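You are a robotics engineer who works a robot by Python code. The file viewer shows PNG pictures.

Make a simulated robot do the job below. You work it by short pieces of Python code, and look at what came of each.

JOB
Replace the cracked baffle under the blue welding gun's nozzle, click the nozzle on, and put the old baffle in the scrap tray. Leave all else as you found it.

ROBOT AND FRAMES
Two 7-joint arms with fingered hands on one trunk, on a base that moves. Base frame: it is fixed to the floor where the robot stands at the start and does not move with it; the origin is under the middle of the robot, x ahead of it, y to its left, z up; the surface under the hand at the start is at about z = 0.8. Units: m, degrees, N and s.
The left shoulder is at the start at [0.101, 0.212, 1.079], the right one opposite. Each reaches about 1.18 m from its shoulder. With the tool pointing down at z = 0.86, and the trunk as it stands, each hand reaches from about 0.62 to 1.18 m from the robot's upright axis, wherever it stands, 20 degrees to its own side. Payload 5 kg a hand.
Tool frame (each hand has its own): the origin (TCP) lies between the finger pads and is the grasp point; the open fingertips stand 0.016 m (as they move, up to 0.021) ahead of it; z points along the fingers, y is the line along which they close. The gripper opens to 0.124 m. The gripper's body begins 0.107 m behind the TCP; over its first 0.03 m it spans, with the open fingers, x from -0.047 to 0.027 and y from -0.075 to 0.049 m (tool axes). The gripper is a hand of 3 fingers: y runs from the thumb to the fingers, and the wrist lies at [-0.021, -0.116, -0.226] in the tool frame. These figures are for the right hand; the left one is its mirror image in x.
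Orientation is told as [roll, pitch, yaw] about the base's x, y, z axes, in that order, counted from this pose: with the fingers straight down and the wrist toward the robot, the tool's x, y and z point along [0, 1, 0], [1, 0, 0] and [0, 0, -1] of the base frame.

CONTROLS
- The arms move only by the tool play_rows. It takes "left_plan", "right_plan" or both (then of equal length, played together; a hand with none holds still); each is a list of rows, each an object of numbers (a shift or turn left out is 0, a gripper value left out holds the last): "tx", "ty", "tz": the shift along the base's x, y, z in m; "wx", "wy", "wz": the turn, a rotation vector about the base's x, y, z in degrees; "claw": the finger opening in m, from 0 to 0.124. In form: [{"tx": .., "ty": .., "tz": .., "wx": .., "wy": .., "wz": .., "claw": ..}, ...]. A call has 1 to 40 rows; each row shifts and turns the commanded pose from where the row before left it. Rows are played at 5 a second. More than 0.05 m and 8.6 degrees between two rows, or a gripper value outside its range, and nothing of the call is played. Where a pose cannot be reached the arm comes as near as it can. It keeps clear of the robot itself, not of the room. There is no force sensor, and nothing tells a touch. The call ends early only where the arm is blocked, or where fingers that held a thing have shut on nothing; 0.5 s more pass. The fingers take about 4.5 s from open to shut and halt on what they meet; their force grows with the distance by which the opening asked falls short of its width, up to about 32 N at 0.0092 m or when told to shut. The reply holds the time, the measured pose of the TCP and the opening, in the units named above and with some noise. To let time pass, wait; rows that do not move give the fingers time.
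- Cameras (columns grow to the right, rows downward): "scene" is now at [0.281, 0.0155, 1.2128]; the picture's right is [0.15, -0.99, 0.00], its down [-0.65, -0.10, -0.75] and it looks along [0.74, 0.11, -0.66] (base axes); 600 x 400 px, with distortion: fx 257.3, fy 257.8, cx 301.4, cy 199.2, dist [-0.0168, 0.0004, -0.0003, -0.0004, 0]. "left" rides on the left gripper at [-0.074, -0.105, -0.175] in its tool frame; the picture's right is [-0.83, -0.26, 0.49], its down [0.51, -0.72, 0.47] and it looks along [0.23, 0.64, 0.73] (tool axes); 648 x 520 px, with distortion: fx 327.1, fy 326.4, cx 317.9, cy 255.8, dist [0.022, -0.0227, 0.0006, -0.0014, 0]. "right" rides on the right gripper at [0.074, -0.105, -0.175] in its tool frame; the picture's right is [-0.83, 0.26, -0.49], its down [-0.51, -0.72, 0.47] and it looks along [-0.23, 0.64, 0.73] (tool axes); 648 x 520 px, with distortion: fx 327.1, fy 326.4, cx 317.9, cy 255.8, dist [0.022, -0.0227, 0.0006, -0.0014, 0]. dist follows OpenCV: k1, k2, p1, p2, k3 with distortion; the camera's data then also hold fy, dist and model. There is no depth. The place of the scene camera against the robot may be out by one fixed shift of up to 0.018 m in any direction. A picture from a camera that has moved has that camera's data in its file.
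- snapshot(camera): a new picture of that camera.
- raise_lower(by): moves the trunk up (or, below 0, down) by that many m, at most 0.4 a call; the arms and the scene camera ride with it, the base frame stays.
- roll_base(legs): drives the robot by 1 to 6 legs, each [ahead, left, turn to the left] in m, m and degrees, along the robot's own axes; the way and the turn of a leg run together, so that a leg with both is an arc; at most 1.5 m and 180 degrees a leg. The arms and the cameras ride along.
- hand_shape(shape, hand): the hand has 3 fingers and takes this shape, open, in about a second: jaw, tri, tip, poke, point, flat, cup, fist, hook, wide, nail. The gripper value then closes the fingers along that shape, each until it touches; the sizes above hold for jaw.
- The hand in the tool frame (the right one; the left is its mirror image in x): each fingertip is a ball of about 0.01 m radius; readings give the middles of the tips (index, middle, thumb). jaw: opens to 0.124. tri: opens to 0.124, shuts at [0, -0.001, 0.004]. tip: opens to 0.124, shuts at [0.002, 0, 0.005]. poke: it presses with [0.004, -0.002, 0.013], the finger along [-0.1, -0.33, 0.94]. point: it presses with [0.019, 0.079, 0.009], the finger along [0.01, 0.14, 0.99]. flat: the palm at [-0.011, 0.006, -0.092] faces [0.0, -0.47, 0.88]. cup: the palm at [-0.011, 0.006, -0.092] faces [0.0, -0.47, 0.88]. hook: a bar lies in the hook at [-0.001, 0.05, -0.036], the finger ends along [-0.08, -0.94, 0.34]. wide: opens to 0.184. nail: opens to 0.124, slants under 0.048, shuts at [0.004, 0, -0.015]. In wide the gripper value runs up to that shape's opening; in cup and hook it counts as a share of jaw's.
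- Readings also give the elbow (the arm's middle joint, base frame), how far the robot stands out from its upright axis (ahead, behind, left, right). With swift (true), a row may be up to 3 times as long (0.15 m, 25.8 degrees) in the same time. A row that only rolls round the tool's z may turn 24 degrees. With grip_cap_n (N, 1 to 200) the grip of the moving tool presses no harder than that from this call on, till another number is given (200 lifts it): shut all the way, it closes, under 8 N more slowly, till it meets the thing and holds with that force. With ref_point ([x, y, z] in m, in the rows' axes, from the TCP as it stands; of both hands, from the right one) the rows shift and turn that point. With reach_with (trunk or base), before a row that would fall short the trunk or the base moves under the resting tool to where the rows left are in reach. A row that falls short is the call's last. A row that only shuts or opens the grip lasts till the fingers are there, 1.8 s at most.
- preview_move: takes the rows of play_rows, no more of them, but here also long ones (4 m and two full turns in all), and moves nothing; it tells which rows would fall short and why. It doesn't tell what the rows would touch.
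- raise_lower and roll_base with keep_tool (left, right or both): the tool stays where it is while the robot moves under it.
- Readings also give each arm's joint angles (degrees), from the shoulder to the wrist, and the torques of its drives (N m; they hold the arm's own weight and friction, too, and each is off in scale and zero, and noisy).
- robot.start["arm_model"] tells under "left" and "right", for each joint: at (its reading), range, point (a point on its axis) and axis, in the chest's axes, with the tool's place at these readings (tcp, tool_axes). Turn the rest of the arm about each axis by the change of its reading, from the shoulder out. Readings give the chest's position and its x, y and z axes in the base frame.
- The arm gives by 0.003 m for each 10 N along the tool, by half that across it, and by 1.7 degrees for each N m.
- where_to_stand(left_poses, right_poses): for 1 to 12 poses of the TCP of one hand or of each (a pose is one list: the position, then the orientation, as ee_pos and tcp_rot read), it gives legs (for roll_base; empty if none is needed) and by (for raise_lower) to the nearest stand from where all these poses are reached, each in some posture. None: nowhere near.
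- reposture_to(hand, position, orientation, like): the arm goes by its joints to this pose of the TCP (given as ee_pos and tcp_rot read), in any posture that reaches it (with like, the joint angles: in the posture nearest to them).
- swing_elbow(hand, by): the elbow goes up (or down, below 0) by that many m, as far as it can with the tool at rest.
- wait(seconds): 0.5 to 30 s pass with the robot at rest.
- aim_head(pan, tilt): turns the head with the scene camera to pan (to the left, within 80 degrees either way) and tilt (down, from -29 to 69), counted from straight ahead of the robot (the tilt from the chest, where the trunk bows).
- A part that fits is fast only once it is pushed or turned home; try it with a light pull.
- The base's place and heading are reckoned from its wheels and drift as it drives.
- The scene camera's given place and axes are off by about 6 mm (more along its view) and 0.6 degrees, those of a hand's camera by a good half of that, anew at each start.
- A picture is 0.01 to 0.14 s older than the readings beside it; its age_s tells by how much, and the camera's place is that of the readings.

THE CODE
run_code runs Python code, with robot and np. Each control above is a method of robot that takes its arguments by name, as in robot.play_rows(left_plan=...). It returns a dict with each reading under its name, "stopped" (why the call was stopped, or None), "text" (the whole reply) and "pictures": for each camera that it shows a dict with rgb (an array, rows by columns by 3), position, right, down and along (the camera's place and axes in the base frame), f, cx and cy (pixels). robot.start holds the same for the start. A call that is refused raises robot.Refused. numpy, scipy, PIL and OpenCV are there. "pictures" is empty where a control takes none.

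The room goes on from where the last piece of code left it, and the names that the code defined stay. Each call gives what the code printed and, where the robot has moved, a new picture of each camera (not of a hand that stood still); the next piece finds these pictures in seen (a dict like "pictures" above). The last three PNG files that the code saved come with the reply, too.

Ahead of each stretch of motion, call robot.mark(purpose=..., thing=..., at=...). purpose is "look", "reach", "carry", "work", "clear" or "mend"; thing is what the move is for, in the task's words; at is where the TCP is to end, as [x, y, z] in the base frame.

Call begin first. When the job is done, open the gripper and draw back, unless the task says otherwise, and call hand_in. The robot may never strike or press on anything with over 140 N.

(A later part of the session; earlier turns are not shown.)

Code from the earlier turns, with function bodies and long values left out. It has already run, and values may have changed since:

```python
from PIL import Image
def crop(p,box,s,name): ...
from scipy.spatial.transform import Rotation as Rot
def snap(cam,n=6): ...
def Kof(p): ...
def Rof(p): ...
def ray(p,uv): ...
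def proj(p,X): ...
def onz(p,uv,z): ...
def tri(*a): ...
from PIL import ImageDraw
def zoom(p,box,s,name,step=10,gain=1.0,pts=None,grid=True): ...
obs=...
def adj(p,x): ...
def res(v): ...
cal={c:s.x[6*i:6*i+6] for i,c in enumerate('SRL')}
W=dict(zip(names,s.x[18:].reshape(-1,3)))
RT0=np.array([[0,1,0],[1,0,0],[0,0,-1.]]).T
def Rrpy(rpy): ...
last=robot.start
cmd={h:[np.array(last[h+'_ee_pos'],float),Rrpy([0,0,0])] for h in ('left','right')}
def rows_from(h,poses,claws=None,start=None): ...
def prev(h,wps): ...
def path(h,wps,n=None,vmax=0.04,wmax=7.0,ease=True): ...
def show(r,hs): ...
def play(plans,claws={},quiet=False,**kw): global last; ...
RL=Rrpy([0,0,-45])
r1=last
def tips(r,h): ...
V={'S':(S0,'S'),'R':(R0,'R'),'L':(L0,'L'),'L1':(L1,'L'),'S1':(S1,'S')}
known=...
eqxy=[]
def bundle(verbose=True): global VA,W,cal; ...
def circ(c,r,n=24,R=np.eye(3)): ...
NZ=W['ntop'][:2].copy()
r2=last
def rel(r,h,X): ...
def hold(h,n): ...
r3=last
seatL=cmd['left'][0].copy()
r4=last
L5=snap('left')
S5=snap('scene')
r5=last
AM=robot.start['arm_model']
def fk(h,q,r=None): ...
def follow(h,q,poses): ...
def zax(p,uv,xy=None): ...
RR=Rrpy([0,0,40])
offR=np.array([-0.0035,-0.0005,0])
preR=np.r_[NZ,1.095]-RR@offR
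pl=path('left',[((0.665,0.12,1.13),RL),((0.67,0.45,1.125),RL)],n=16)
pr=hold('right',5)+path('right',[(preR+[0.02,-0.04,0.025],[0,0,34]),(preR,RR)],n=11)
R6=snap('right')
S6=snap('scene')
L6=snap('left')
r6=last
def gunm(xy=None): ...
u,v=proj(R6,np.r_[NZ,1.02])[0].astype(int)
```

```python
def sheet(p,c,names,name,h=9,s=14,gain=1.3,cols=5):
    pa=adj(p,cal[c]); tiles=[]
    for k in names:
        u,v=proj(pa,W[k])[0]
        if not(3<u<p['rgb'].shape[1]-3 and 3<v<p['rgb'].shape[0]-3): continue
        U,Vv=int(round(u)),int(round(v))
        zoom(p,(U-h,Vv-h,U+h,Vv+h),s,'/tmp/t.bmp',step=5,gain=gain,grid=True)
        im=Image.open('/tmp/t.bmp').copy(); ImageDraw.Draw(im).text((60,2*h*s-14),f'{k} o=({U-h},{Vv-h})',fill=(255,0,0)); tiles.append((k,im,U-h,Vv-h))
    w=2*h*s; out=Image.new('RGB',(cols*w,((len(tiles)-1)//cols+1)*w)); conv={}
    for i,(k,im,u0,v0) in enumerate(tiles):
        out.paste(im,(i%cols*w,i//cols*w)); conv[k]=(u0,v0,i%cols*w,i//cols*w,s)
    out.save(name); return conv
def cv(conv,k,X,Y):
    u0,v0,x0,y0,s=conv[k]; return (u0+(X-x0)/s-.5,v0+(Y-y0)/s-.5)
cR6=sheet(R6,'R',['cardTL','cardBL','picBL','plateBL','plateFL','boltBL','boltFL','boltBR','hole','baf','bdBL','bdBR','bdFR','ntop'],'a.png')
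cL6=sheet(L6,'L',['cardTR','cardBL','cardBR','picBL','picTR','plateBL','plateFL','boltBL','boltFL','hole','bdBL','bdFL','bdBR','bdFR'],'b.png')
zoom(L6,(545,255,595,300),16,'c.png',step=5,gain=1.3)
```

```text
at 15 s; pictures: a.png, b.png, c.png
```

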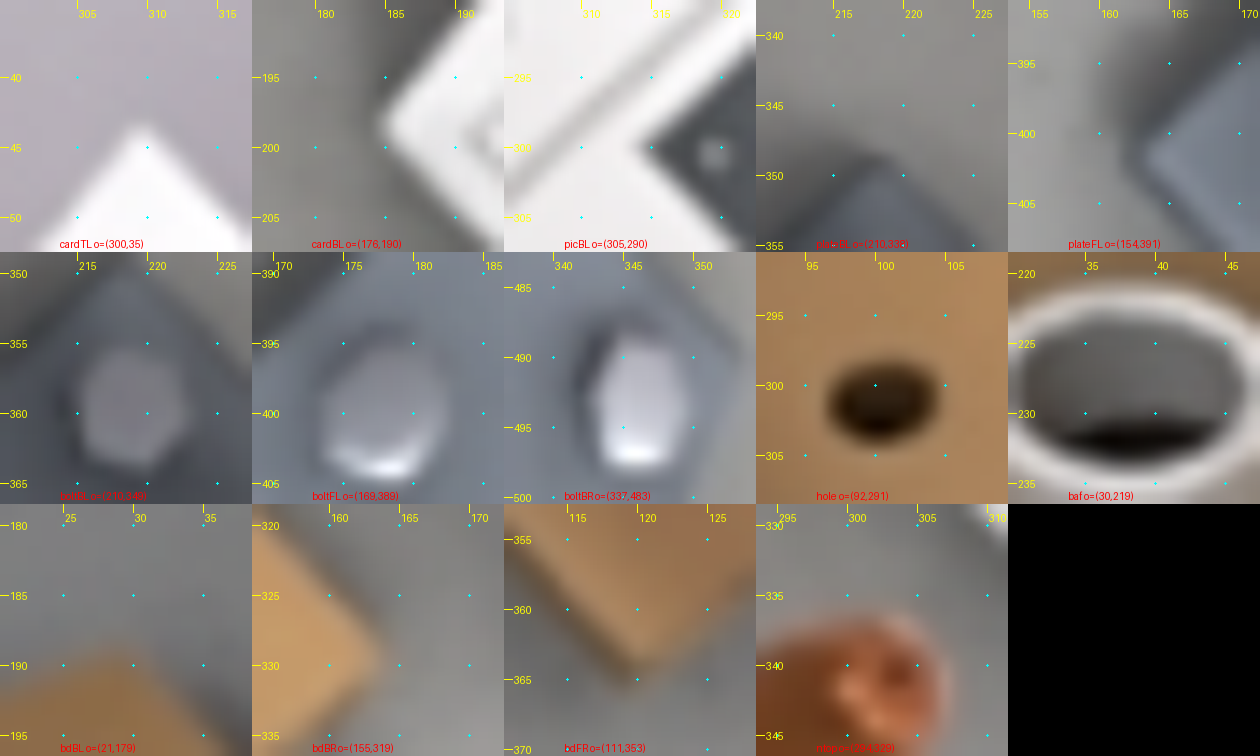

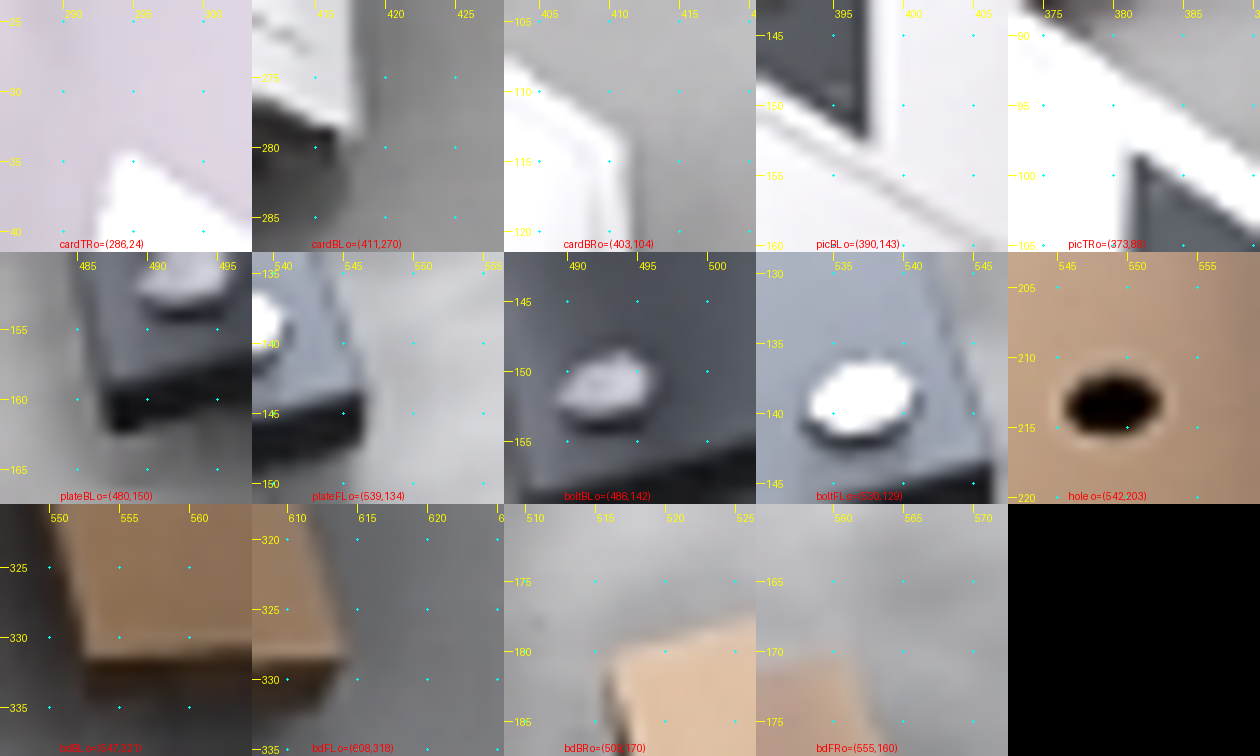

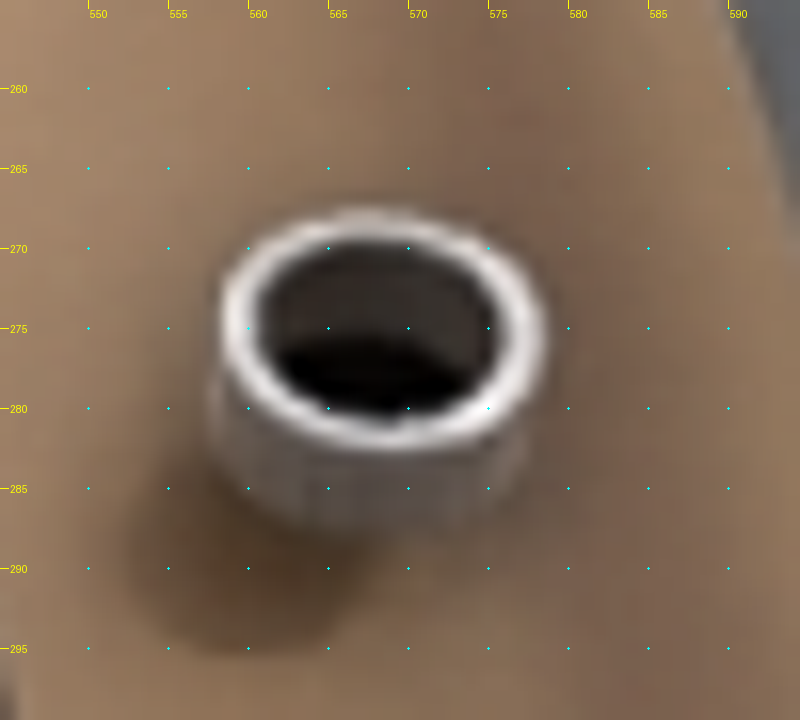

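```python
V['R6']=(R6,'R');V['L6']=(L6,'L');V['S6']=(S6,'S')
for k,xy in dict(cardTL=(141,121),cardBL=(378,125),picBL=(637,147),plateBL=(876,160),plateFL=(1142,156),boltBL=(133,407),boltFL=(385,412),boltBR=(639,400),hole=(882,402),baf=(1132,386),bdBL=(127,645),bdBR=(385,657),bdFR=(643,672)).items(): obs[k]['R6']=cv(cR6,k,*xy)
for k,xy in dict(cardTR=(119,146),cardBL=(360,140),cardBR=(626,142),picBL=(870,143),picTR=(1133,150),plateBL=(106,387),plateFL=(364,390),boltBL=(605,382),boltFL=(861,396),hole=(1113,404),bdBL=(86,658),bdFL=(348,658),bdBR=(609,658),bdFR=(848,654)).items(): obs[k]['L6']=cv(cL6,k,*xy)
obs['baf']['L6']=(568.4,275.2)
obs['tip']={'R6':cv(cR6,'ntop',897,671),'L1':(333.7,344.3),'S':(366.8,104.6)}
eqxy.append(('tip','ntop'))
known+=[('R6',tips(r6,'right')[0],(326.3,272.6),1.2),('R6',tips(r6,'right')[1],(353.2,288.3),1.2)]
bundle()
zoom(R6,(230,305,330,405),10,'a.png',gain=1.4,pts=proj(VA['R6'],gunm(W['tip'][:2])),grid=False)
zoom(L6,(470,0,540,90),10,'b.png',gain=1.4,pts=proj(VA['L6'],gunm(W['tip'][:2])),grid=False)
b=W['baf']
zoom(L6,(545,255,595,300),16,'c.png',step=5,gain=1.3,grid=False,pts=proj(VA['L6'],np.r_[circ(b,.010),circ(b,.0078),circ(b-[0,0,.017],.010)]))
```

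```text
cost 36.27173034820561
[[-0.0019  0.005   0.0077 -0.007   0.0041  0.0021]
 [-0.003   0.0001  0.0047 -0.0068  0.0004  0.0008]
 [-0.0006 -0.0032 -0.001   0.0062  0.0021 -0.0002]]
cardTL [0.8826 0.3297 1.0677] {'S': [-0.3, -0.1], 'L': [-0.1, -0.1], 'R6': [-0.1, 0.3]}
cardBL [0.7419 0.2784 0.8068] {'S': [-0.2, -0.5], 'L': [0.1, 0.2], 'R6': [0.1, 0.3], 'L6': [0.0, 0.1]}
cardTR [ 1.0255 -0.0649  1.0676] {'S': [0.1, 0.2], 'R': [0.1, -0.3], 'L6': [0.3, -0.0]}
cardBR [ 0.8857 -0.1165  0.8068] {'S': [0.2, -0.3], 'R': [-0.0, 0.5], 'L': [-0.1, 0.1], 'L1': [-0.1, 0.1], 'L6': [-0.3, 0.0]}
picTR [ 0.9204 -0.0865  0.8827] {'S': [-0.1, 0.1], 'R': [0.0, 0.1], 'L': [-0.1, 0.2], 'L6': [-0.2, -0.4]}
picBR [ 0.8992 -0.0943  0.8439] {'S': [-0.1, 0.2], 'R': [-0.0, 0.1], 'L': [-0.1, -0.2]}
picTL [0.874  0.042  0.8823] {'S': [-0.0, 0.3], 'R': [-0.0, -0.1], 'L': [0.0, -0.1]}
picBL [0.8526 0.0342 0.8434] {'S': [0.1, 0.2], 'R': [-0.1, -0.1], 'L': [0.1, 0.0], 'R6': [0.4, 0.1], 'L6': [0.1, 0.2]}
boltFR [ 0.7089 -0.2381  0.8161] {'S': [-0.1, -0.2], 'R': [0.0, 0.2], 'L1': [-0.1, -0.0]}
plateFR [ 0.7018 -0.252   0.8111] {'S': [-0.1, 0.3], 'R': [0.0, -0.2], 'L1': [0.1, -0.0]}
plateBL [0.6937 0.0295 0.811 ] {'S': [0.6, 0.1], 'L': [0.4, -0.2], 'L1': [0.1, 0.4], 'R6': [0.3, -0.3], 'L6': [-0.0, 0.4]}
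hole [0.5854 0.1397 0.816 ] {'S': [-0.0, 0.2], 'L': [-0.1, 0.1], 'R6': [0.1, 0.1], 'L6': [0.0, 0.0]}
baf [0.5494 0.2431 0.8339] {'S': [-0.1, 0.1], 'L': [-0.1, -0.1], 'R6': [-0.2, 0.1], 'L6': [-0.1, -0.1]}
bdBL [0.5539 0.3146 0.8159] {'S': [0.1, -0.3], 'L': [-0.3, 0.0], 'R6': [-0.0, 0.1], 'L6': [0.3, -0.1]}
bdFL [0.4973 0.2938 0.8159] {'S': [0.1, -0.2], 'L': [-0.1, 0.1], 'L6': [0.0, -0.0]}
bdBR [0.639  0.0796 0.816 ] {'S': [-0.0, 0.3], 'L': [0.0, -0.0], 'L1': [-0.0, 0.0], 'R6': [0.1, -0.1], 'L6': [0.0, -0.1]}
boltBR [ 0.7707 -0.2157  0.8161] {'R': [0.1, 0.1], 'L1': [-0.1, 0.2], 'R6': [-0.0, 0.0]}
boltBL [0.687  0.0151 0.8161] {'S': [0.0, -0.2], 'L1': [-0.1, -0.1], 'R6': [-0.0, 0.0], 'L6': [0.2, 0.2]}
boltFL [ 0.6248 -0.0076  0.8161] {'S': [0.0, 0.1], 'L1': [-0.2, -0.1], 'R6': [-0.0, -0.1], 'L6': [0.1, 0.0]}
plateFL [ 0.6106 -0.001   0.811 ] {'S': [0.1, -0.6], 'L1': [0.4, -0.2], 'R6': [-0.1, -0.2], 'L6': [-0.0, 0.1]}
plateBR [ 0.7854 -0.2224  0.8111] {'R': [0.0, -0.1], 'L1': [0.2, 0.1]}
bdFR [0.5827 0.0588 0.8159] {'S': [0.2, 0.6], 'L1': [-0.2, -0.3], 'R6': [-0.5, -0.6], 'L6': [-0.1, -0.3]}
ntop [ 0.6654 -0.0225  1.058 ] {'S': [-0.3, 0.1], 'L1': [-0.1, -0.1]}
tip [ 0.6654 -0.0224  1.0584] {'R6': [0.1, 0.1], 'L1': [0.1, 0.1], 'S': [-0.0, -0.2]}
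L1 [-0.0353  1.2233]
L1 [-1.1075  0.721 ]
L1 [-0.3988 -1.246 ]
L1 [-0.1485  0.8602]
S1 [-0.5262  0.3297]
S1 [ 0.0125 -1.6578]
R6 [-0.4493  0.4052]
R6 [-0.9276  0.2988]
at 15 s; pictures: a.png, b.png, c.png
```

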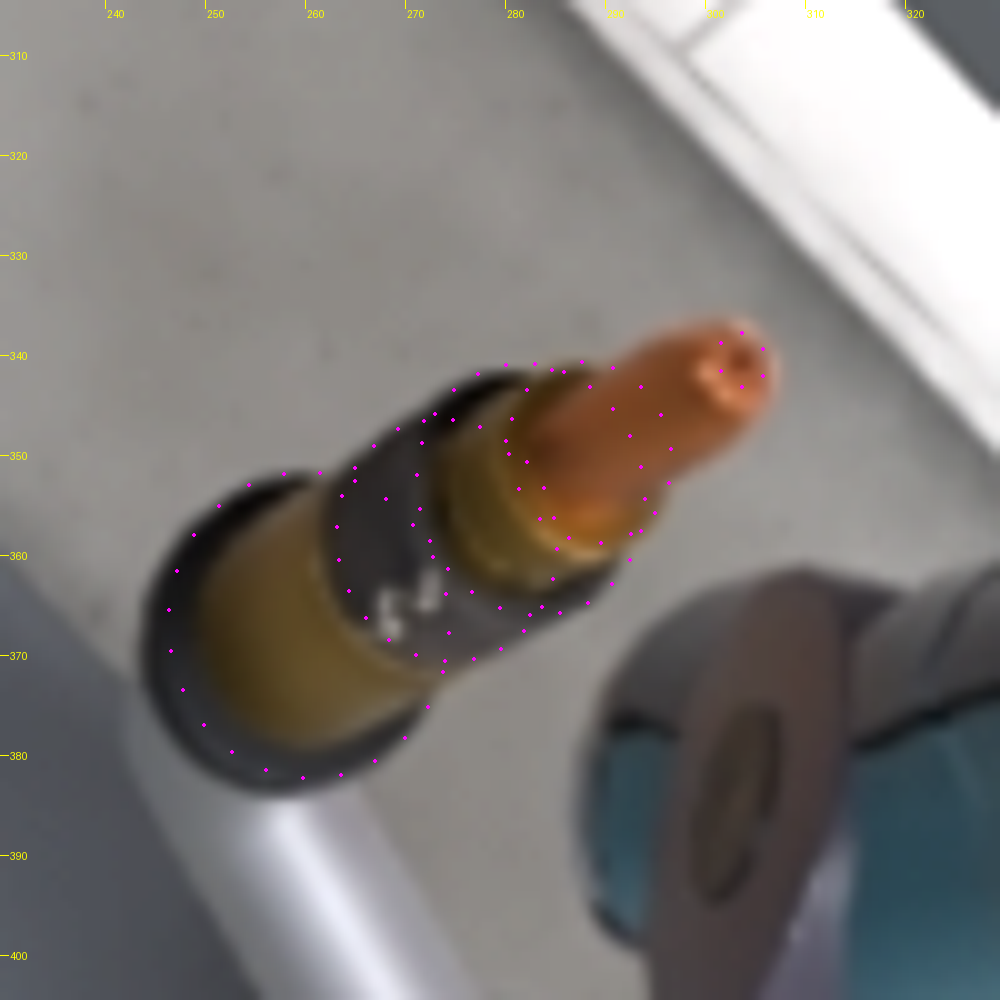

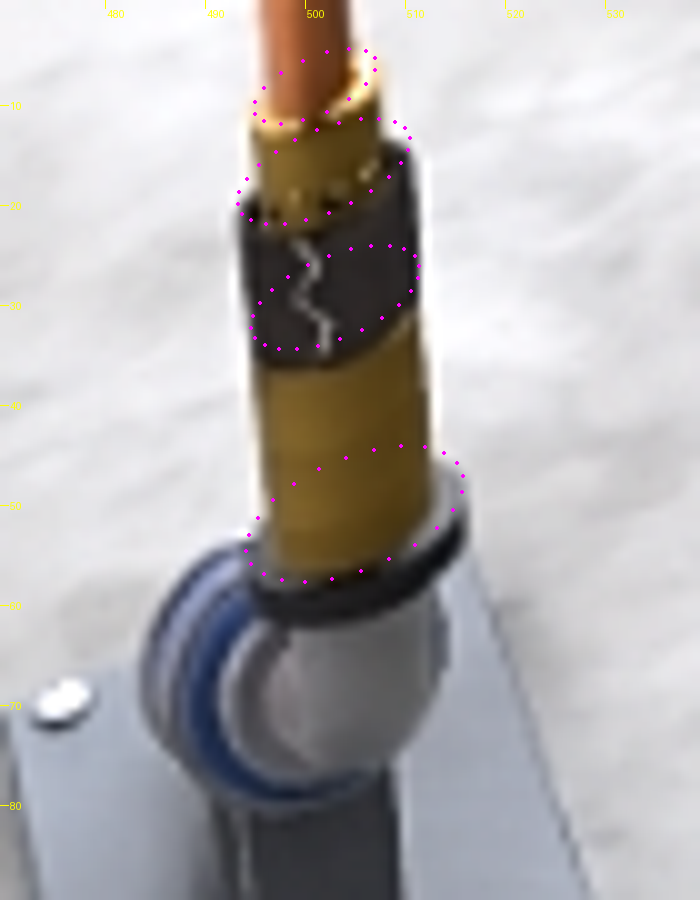

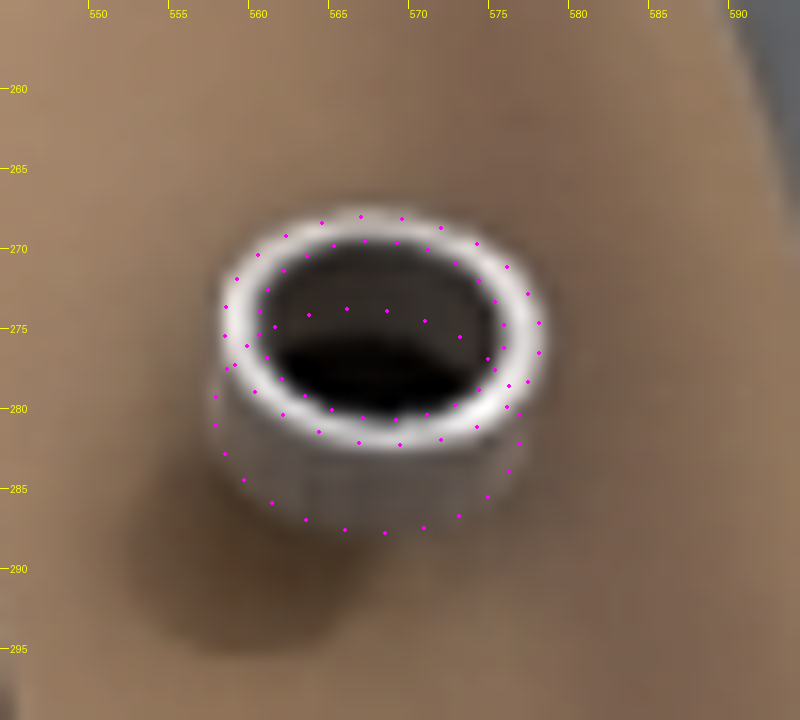

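```python
G=W['tip'][:2].copy()
def gunm(xy=None):
    xy=G if xy is None else xy
    return np.concatenate([circ(np.r_[xy,z],r,n) for z,r,n in [(.972,.0138,24),(1.003,.0102,24),(1.021,.0102,24),(1.032,.007,16),(1.0584,.002,6)]])
gR=np.r_[G,1.018]-RR@offR
play({'right':path('right',[(gR,RR)],n=6)},{'right':0.038})
def look(n=6):
    return snap('right',n),snap('scene',n),snap('left',n),last
R7,S7,L7,r7=look()
print(rel(last,'right',np.r_[G,1.012]))
def three(Rp,Sp,Lp,m,Lbox=(450,0,560,80)):
    zoom(Rp,(270,265,390,385),9,'a.png',gain=1.4,pts=proj(adj(Rp,cal['R']),m),grid=False)
    zoom(Sp,(330,70,400,170),10,'b.png',gain=1.6,pts=proj(adj(Sp,cal['S']),m),grid=False)
    zoom(Lp,Lbox,9,'c.png',gain=1.3,pts=proj(adj(Lp,cal['L']),m),grid=False)
three(R7,S7,L7,np.r_[gunm(),tips(last,'right')])
```

```text
stopped: None clock 17.0 chest [0.085, -0.0001, 1.0912] base [0.0003, -0.0016, 0.1]
right cmd [ 0.6635 -0.0194  1.018 ]
   ee_pos [0.6631, -0.0208, 1.0187]
   tcp_rot [0.2, -0.2, 40.2]
   gripper_width 0.0394
   fingertips [[0.0083, 0.0281, 0.0049], [-0.0157, 0.0298, 0.005], [-0.0004, -0.0296, 0.0038]]
   joint angles [116.7, 39.0, -55.8, 119.9, -105.4, 88.1, -145.0]
   joint torques [41.88, 4.85, 15.19, 1.13, -0.61, -0.91, 0.56]
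   elbow [0.4904, -0.4887, 1.0311]
["right joints allow a turn about the tool's z of: [330.0, -20.0]"]
[-0.0028  0.0007  0.0067]
at 17 s; pictures: scene, right, a.png, b.png, c.png
```

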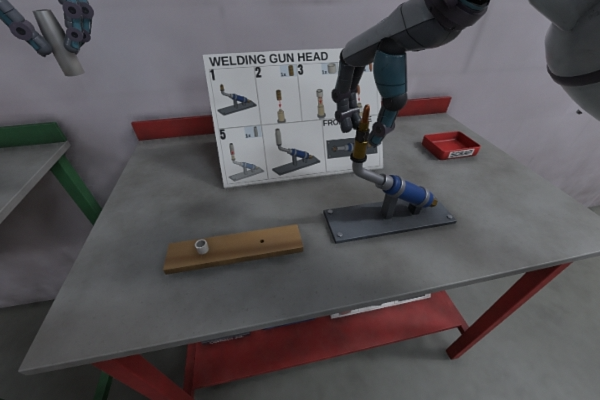

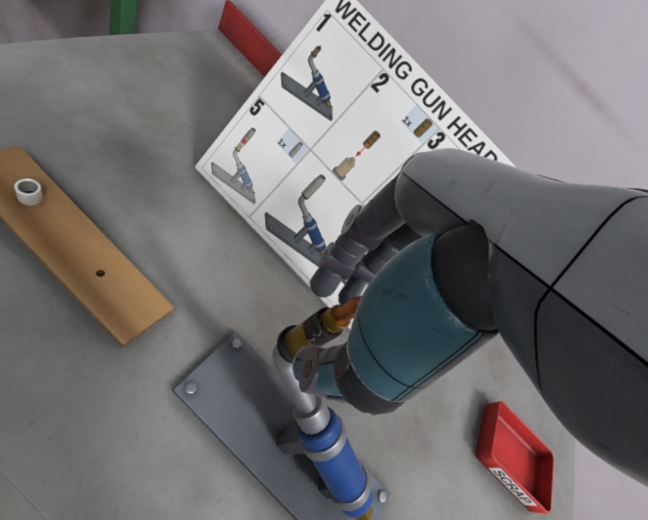

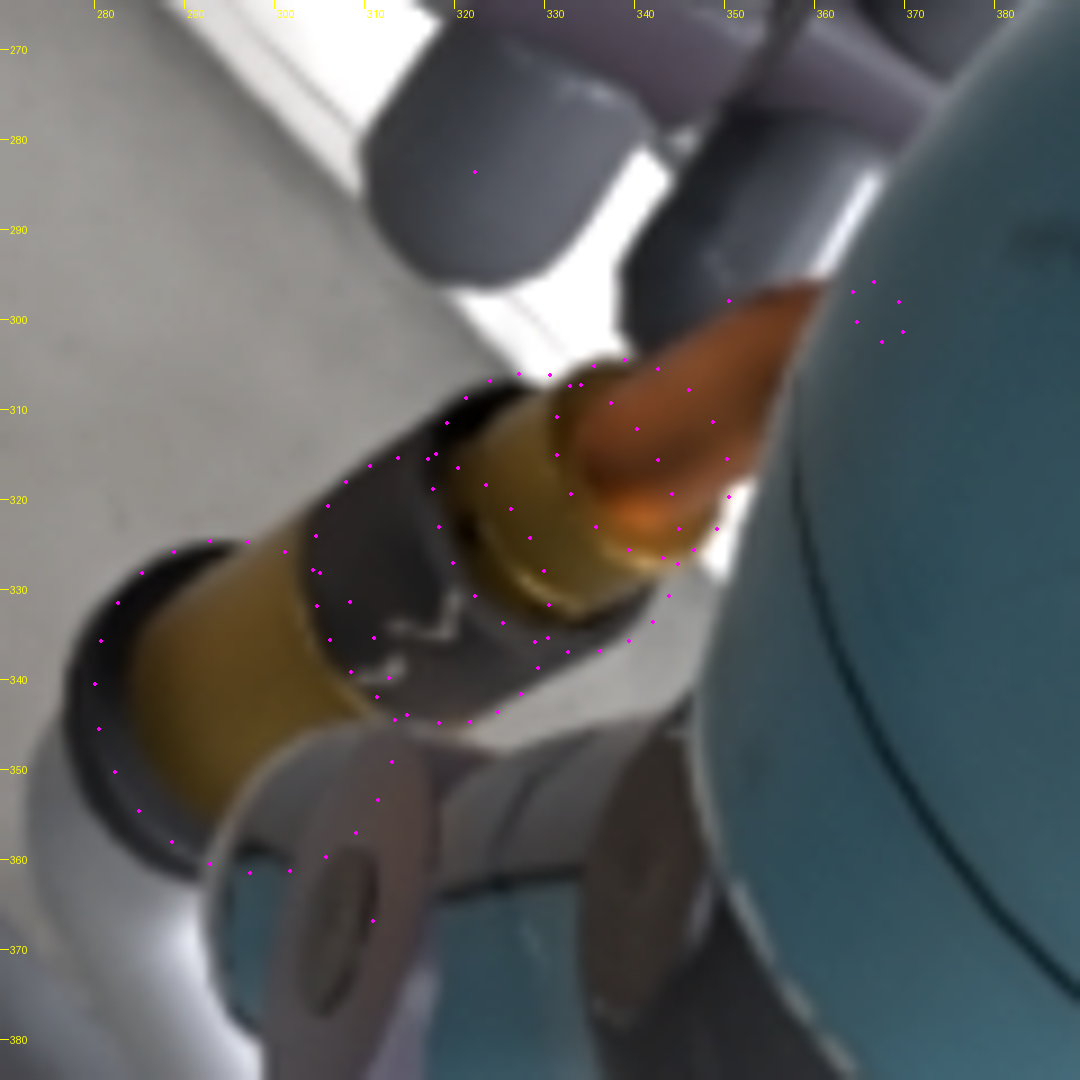

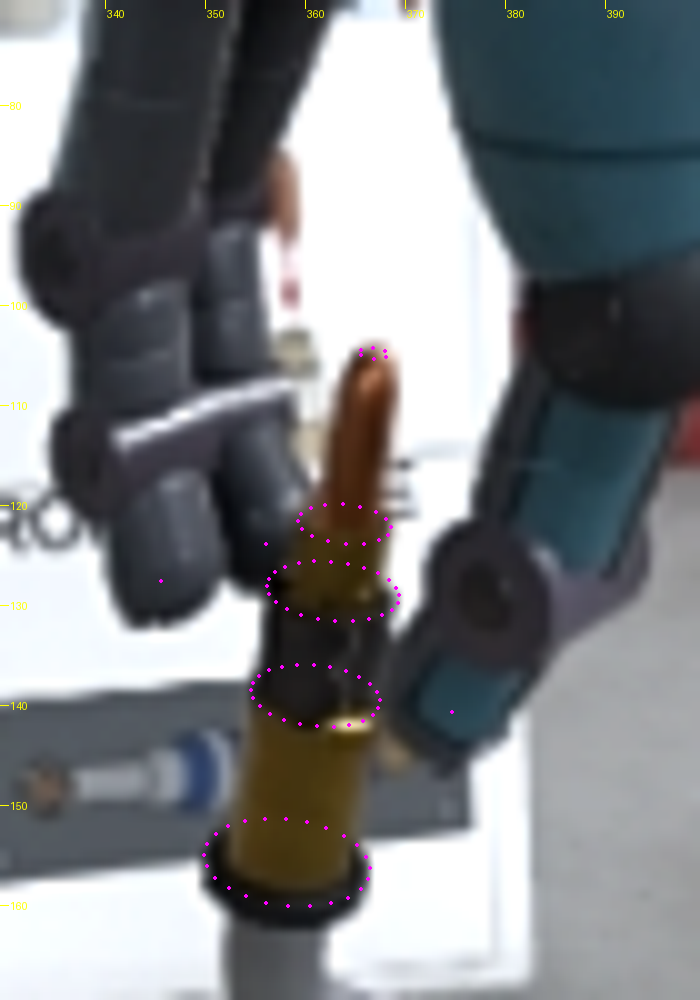

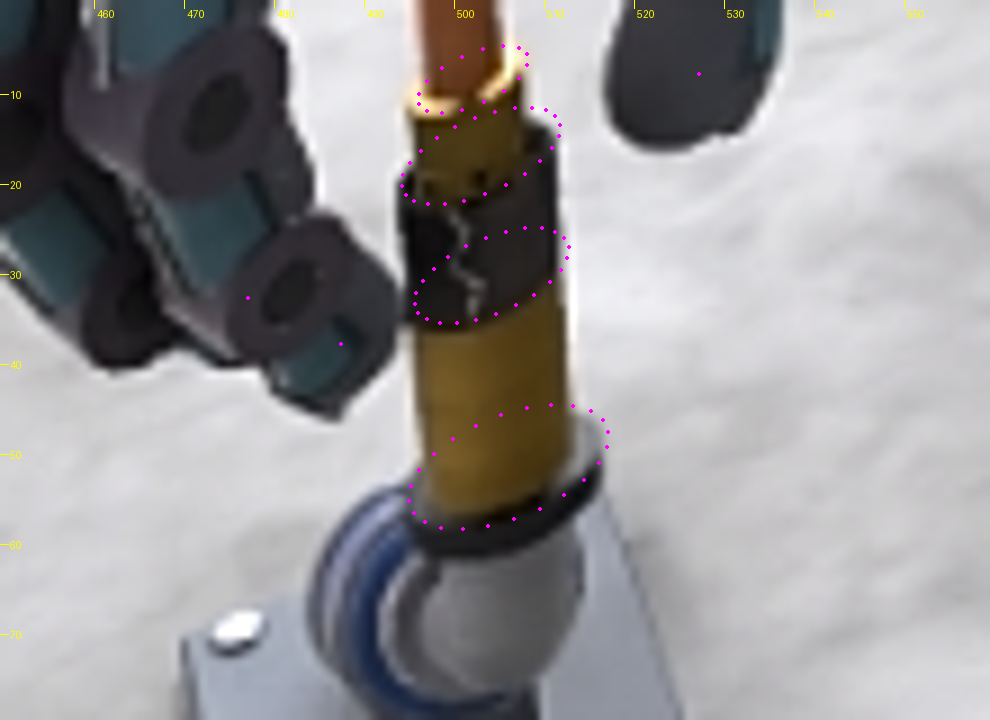

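```python
play({'right':hold('right',2)},{'right':[0.0,0.0]},grip_cap_n=10)
R8,S8,L8,r8=look()
print(rel(last,'right',np.r_[G,1.012]),last['left_gripper_width'])
three(R8,S8,L8,np.r_[gunm(),tips(last,'right')])
```

```text
stopped: None clock 19.3 chest [0.085, -0.0001, 1.0912] base [0.0003, -0.0016, 0.1]
right cmd [ 0.6635 -0.0194  1.018 ]
   ee_pos [0.6631, -0.0204, 1.0186]
   tcp_rot [0.2, -0.2, 40.2]
   gripper_width 0.011
   fingertips [[0.0092, 0.0132, 0.0046], [-0.0158, 0.0132, 0.0049], [-0.0002, -0.0178, 0.0037]]
   joint angles [116.7, 38.9, -55.8, 119.9, -105.5, 88.1, -145.0]
   joint torques [42.27, 5.35, 15.13, 1.12, -0.43, -0.66, 0.5]
   elbow [0.4904, -0.4887, 1.0311]
["right joints allow a turn about the tool's z of: [330.0, -20.0]"]
[-0.0031  0.0004  0.0066] 0.0192
at 19 s; pictures: scene, right, a.png, b.png, c.png
```

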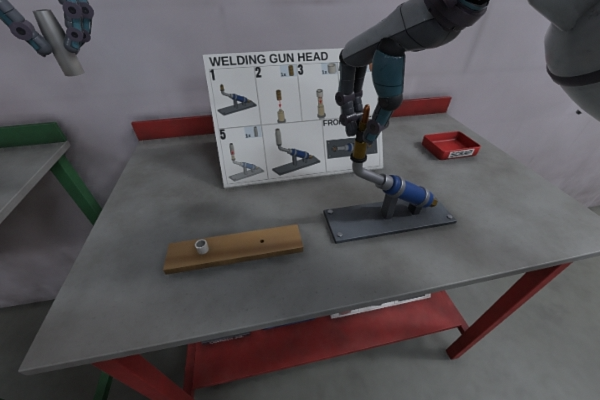

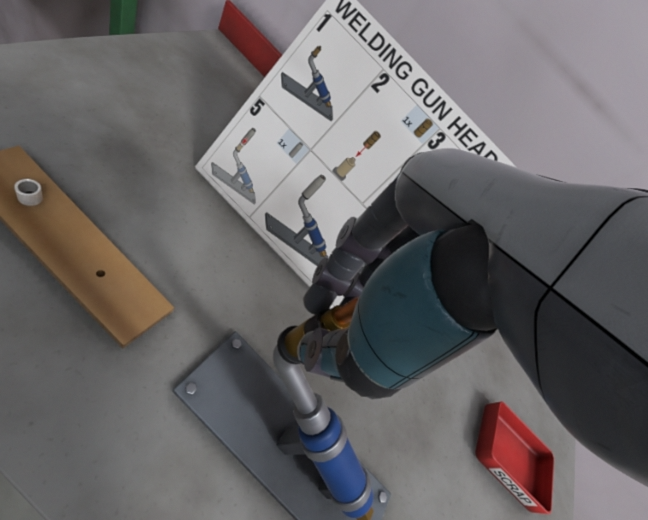

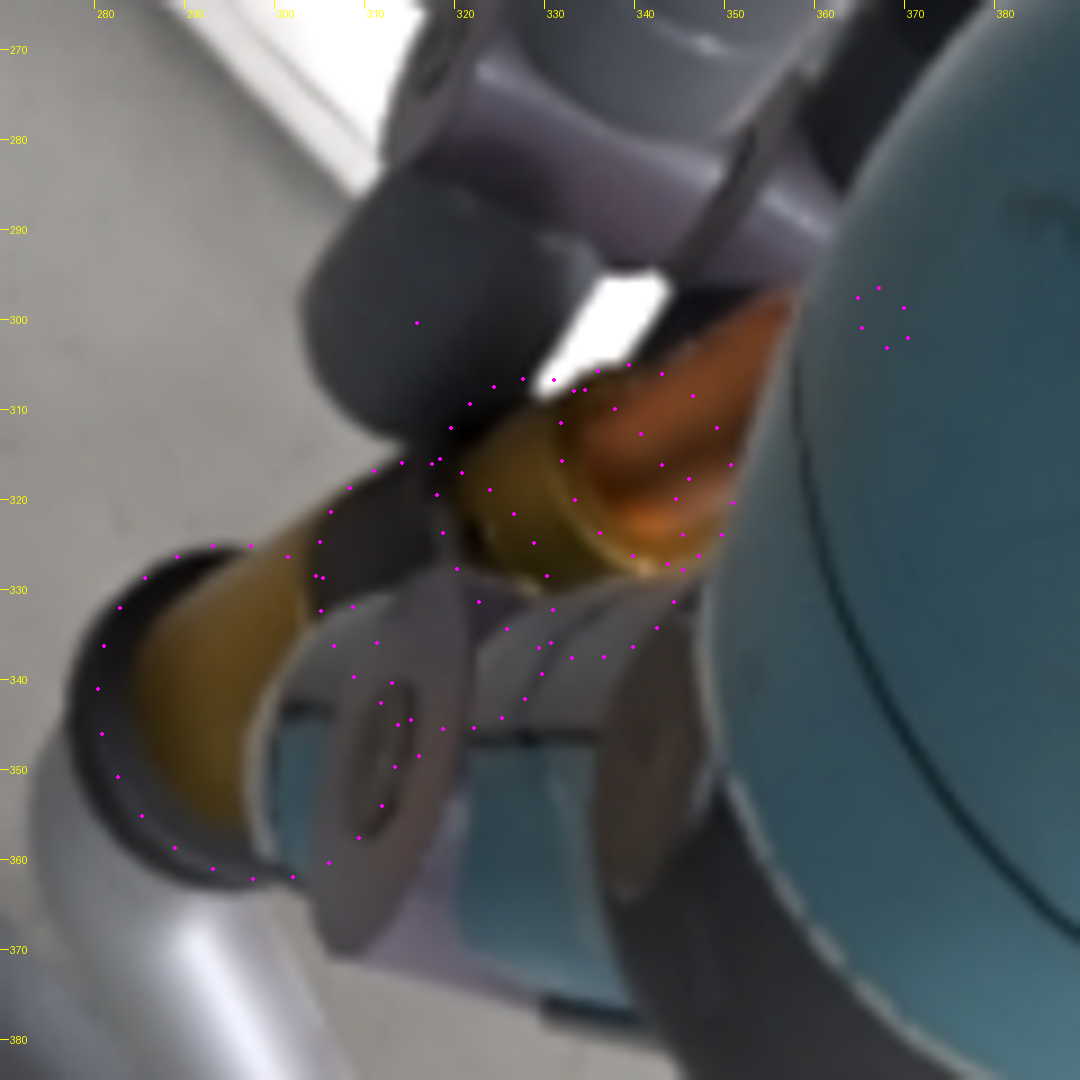

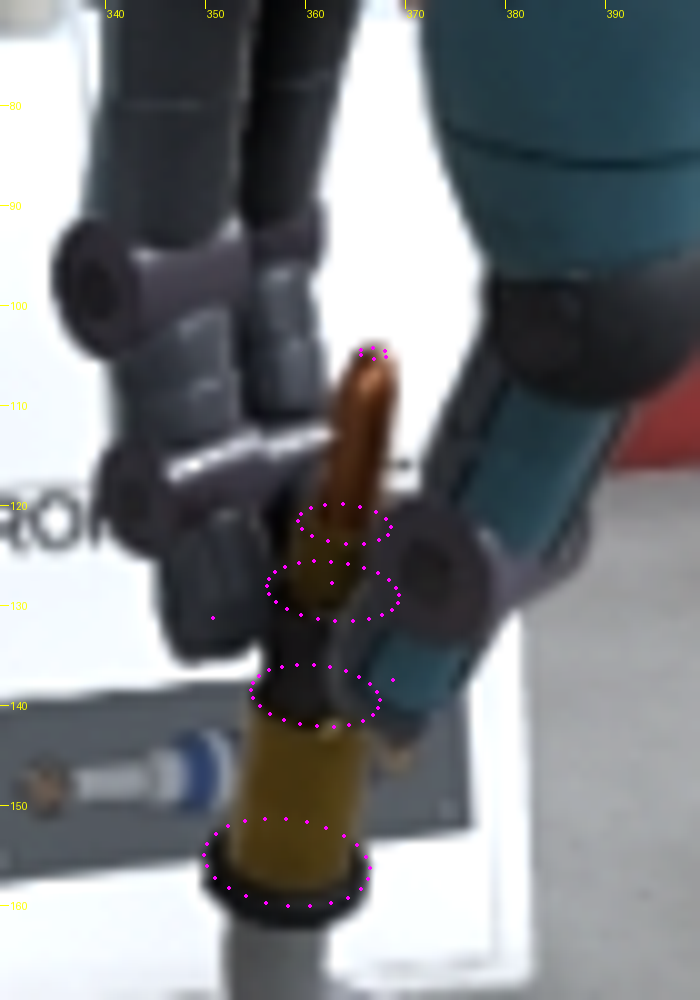

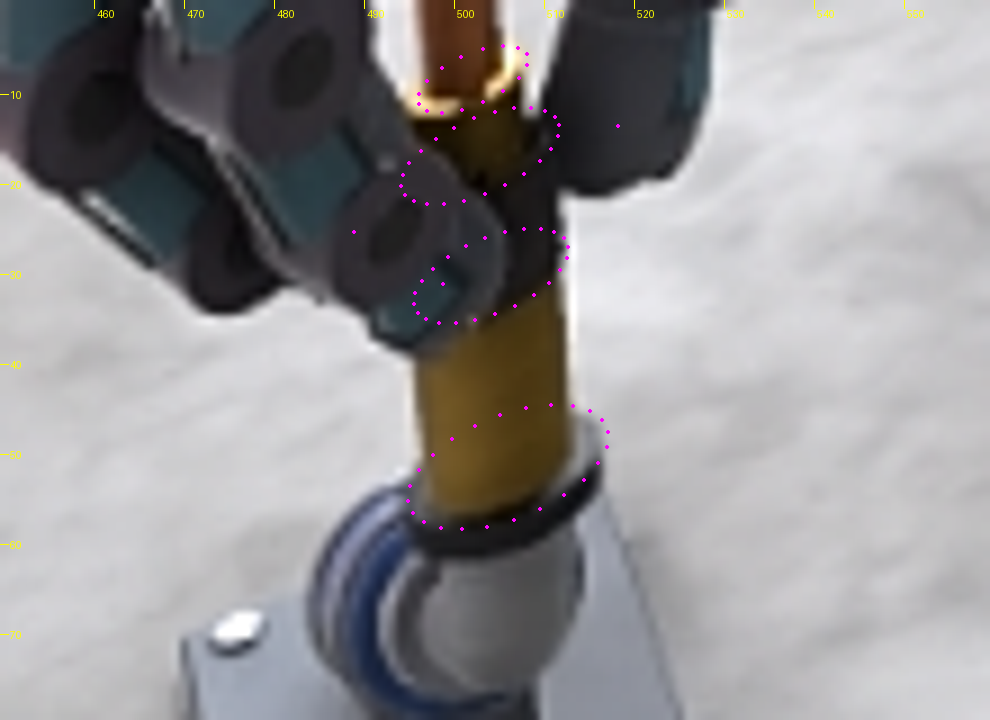

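```python
robot.mark(purpose='work',thing='old baffle',at=[float(gR[0]),float(gR[1]),1.095])
play({'right':path('right',[(gR+[0,0,0.036],RR)],n=8)})
R9,S9,L9,r9=look()
print(rel(last,'right',np.r_[G,1.048]),last['left_gripper_width'])
dz=last['right_ee_pos'][2]-r8['right_ee_pos'][2]
bm=np.r_[circ(np.r_[G,1.003+dz],.0102),circ(np.r_[G,1.021+dz],.0102)]
three(R9,S9,L9,np.r_[bm,tips(last,'right')])
```

```text
stopped: None clock 21.1 chest [0.085, -0.0001, 1.0912] base [0.0003, -0.0016, 0.1]
right cmd [ 0.6635 -0.0194  1.054 ]
   ee_pos [0.6638, -0.0202, 1.0557]
   tcp_rot [0.2, -0.2, 40.2]
   gripper_width 0.0105
   fingertips [[0.0076, 0.0137, 0.0059], [-0.0161, 0.013, 0.0049], [-0.0005, -0.0184, 0.0032]]
   joint angles [119.8, 37.7, -54.4, 118.0, -102.8, 90.4, -145.1]
   joint torques [42.78, 4.05, 15.08, 0.76, -0.52, -0.93, 0.53]
   elbow [0.497, -0.4806, 1.052]
["right joints allow a turn about the tool's z of: [330.0, -20.0]"]
[-0.0028 -0.0003  0.0077] 0.0192
at 21 s; pictures: scene, right, a.png, b.png, c.png
```

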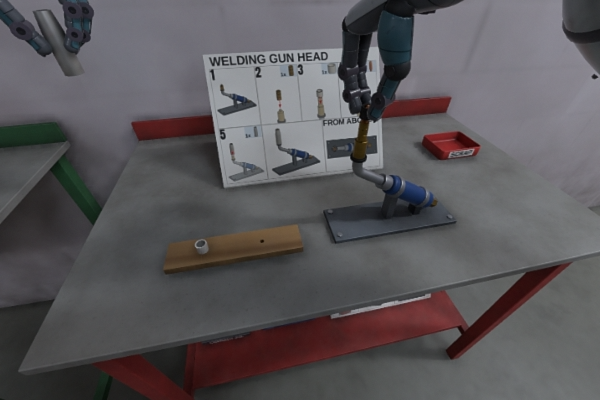

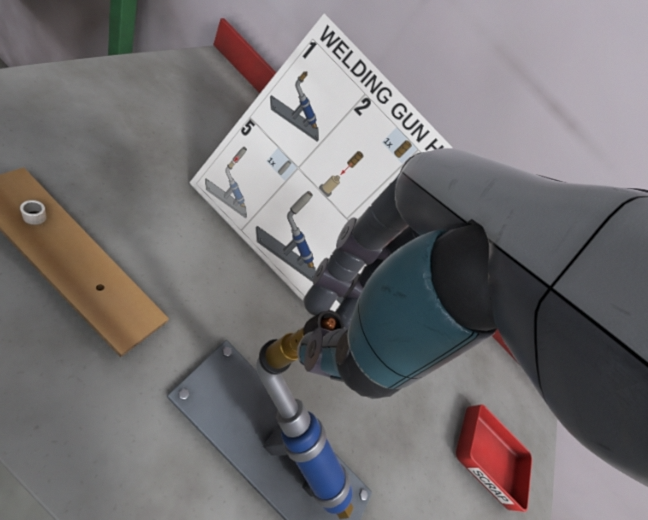

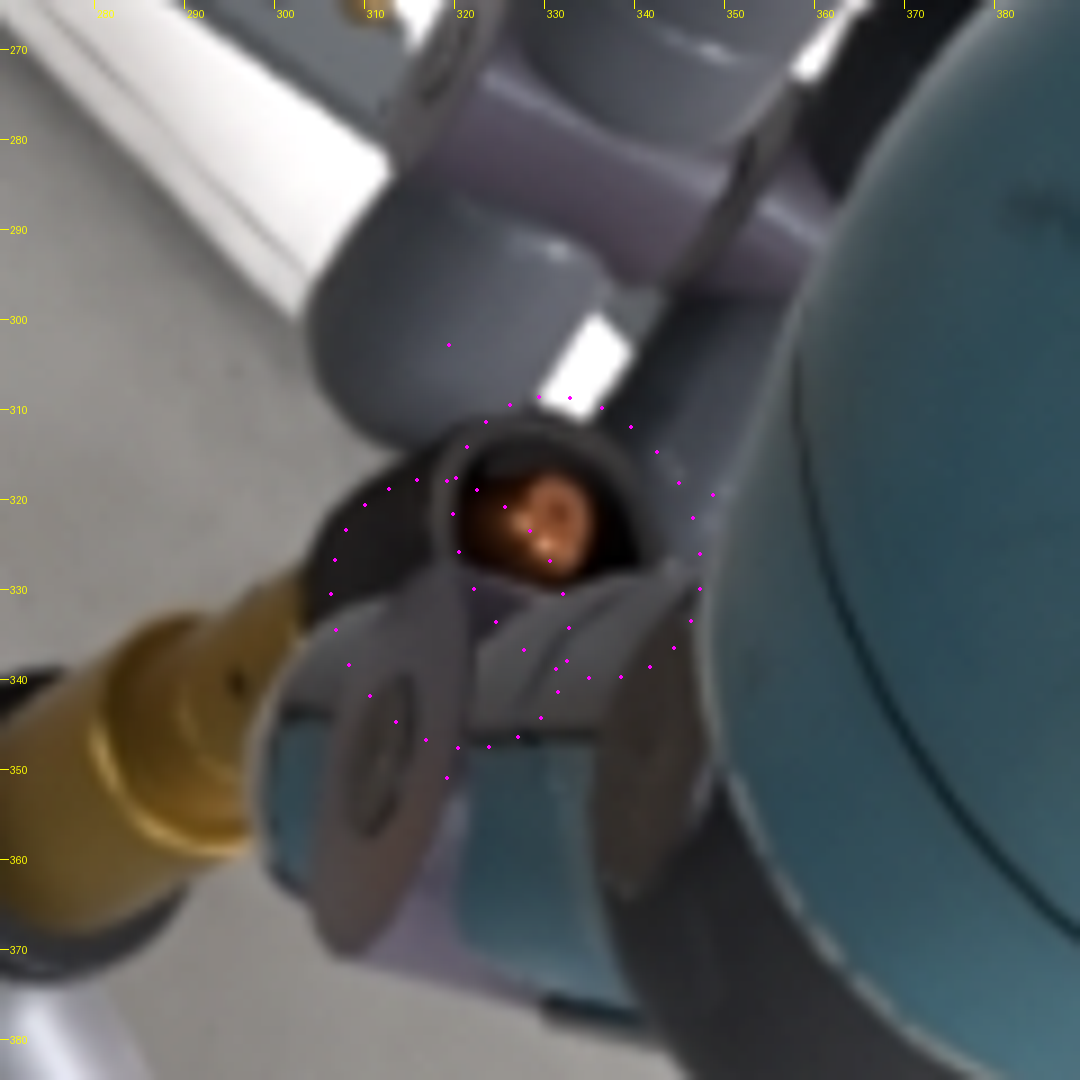

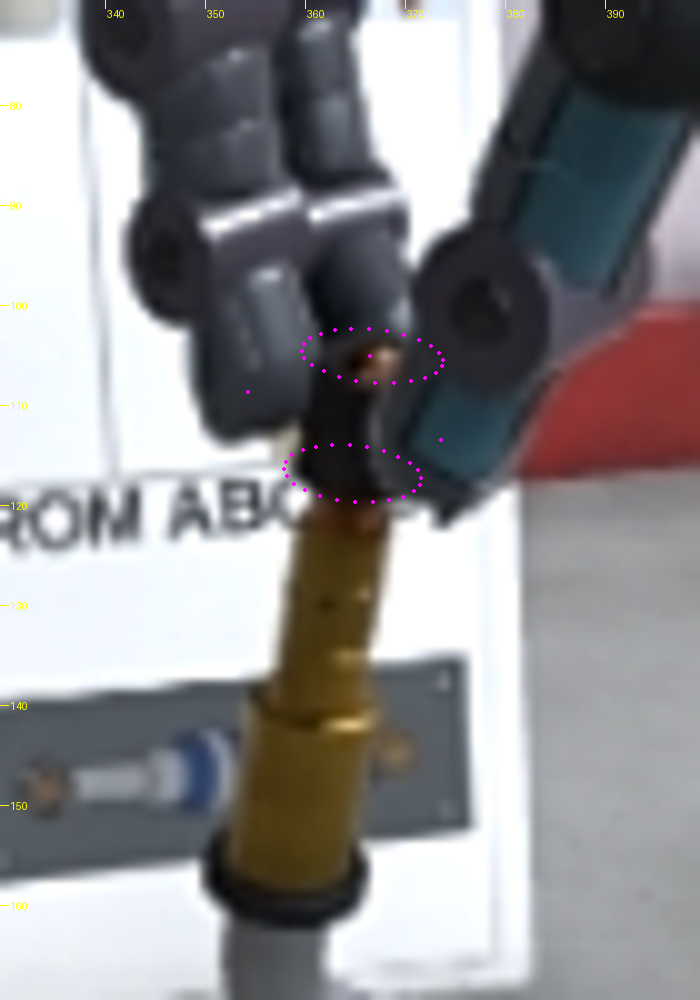

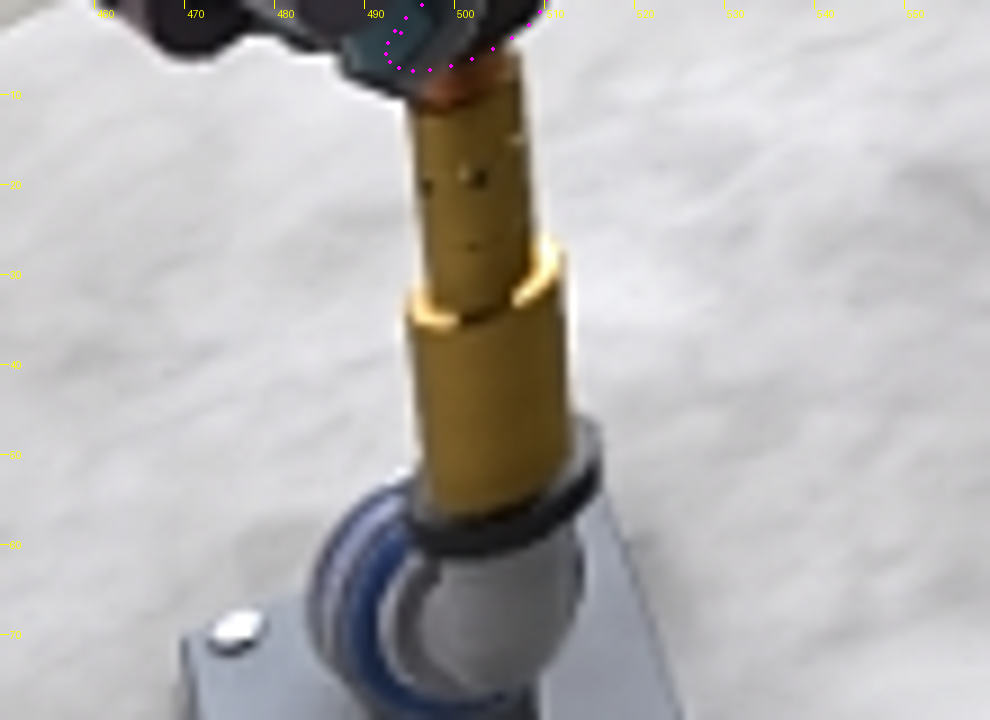

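```python
T=[tri((VA['R'],a),(VA['S'],b)) for a,b in [((274,265),(424,134.5)),((332,277),(458,131)),((336,322),(480,145.5)),((272,316),(443,151))]]
for t in T: print(t)
TC=np.mean([t[0] for t in T],0);print(TC)
RTy=Rrpy([0,0,5])
pr=path('right',[(gR+[0,0,0.075],RR)],n=4,ease=False)
sv=cmd['right'];cmd['right']=list(pr[-1])
pr+=path('right',[((0.72,-0.10,1.10),[0,0,30]),((0.90,-0.28,1.03),[0,0,10]),((TC[0]-.005,TC[1]+.003,0.92),RTy),((TC[0],TC[1]+.003,0.875),RTy)])
cmd['right']=sv
print(len(pr),robot.preview_move(right_plan=rows_from('right',pr+[(np.r_[TC[:2],.83],RTy)]))['text'])
for (q,e),(p,_) in list(zip(follow('right',last['right_joint angles'],pr),pr))[::3]: print(p,q.round(),e)
print(follow('right',last['right_joint angles'],pr+[(np.r_[TC[:2],.83],RTy)])[-1])
zoom(R9,(440,390,550,520),8,'a.png',pts=proj(adj(R9,cal['R']),[t[0] for t in T]+[TC]))
```

```text
(array([ 1.0407, -0.2462,  0.8352]), [0.0003, 0.0003])
(array([ 1.0901, -0.3626,  0.8309]), [0.0012, 0.0012])
(array([ 1.0005, -0.3958,  0.8335]), [0.0009, 0.0009])
(array([ 0.9486, -0.2789,  0.8354]), [0.0003, 0.0003])
[ 1.02   -0.3209  0.8337]
22 every row is in reach
right fingertips at the last pose, as now bent (base frame): [[1.032, -0.313, 0.826], [1.033, -0.337, 0.826], [1.001, -0.323, 0.828]]
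[ 0.6635 -0.0194  1.0637] [ 121.   37.  -54.  117. -102.   91. -145.] [ 0.4996 -0.4781  1.0588]
[ 0.6635 -0.0194  1.093 ] [ 123.   36.  -53.  116. -100.   93. -145.] [ 0.5045 -0.4715  1.0761]
[ 0.7052 -0.081   1.0997] [ 123.   41.  -53.  112. -102.   93. -146.] [ 0.4829 -0.5023  1.0772]
[ 0.7726 -0.1643  1.091 ] [ 122.   45.  -53.  104. -105.   92. -151.] [ 0.4599 -0.5302  1.0712]
[ 0.8461 -0.2422  1.0596] [ 120.   47.  -54.   95. -110.   88. -155.] [ 0.4496 -0.5409  1.0595]
[ 0.9224 -0.2897  1.0167] [ 119.   44.  -56.   83. -115.   83. -157.] [ 0.4638 -0.5243  1.0489]
[ 1.0052 -0.3162  0.9437] [ 117.   38.  -59.   67. -119.   74. -163.] [ 0.4934 -0.4837  1.0306]
[ 1.02   -0.3179  0.875 ] [ 113.   37.  -60.   64. -121.   69. -163.] [ 0.4937 -0.4765  1.002 ]
(array([ 109.8049,   37.4487,  -60.0004,   64.1528, -121.3712,   65.7178,
       -162.5997]), array([ 0.4881, -0.4781,  0.9818]))
at 21 s; pictures: scene, a.png
```

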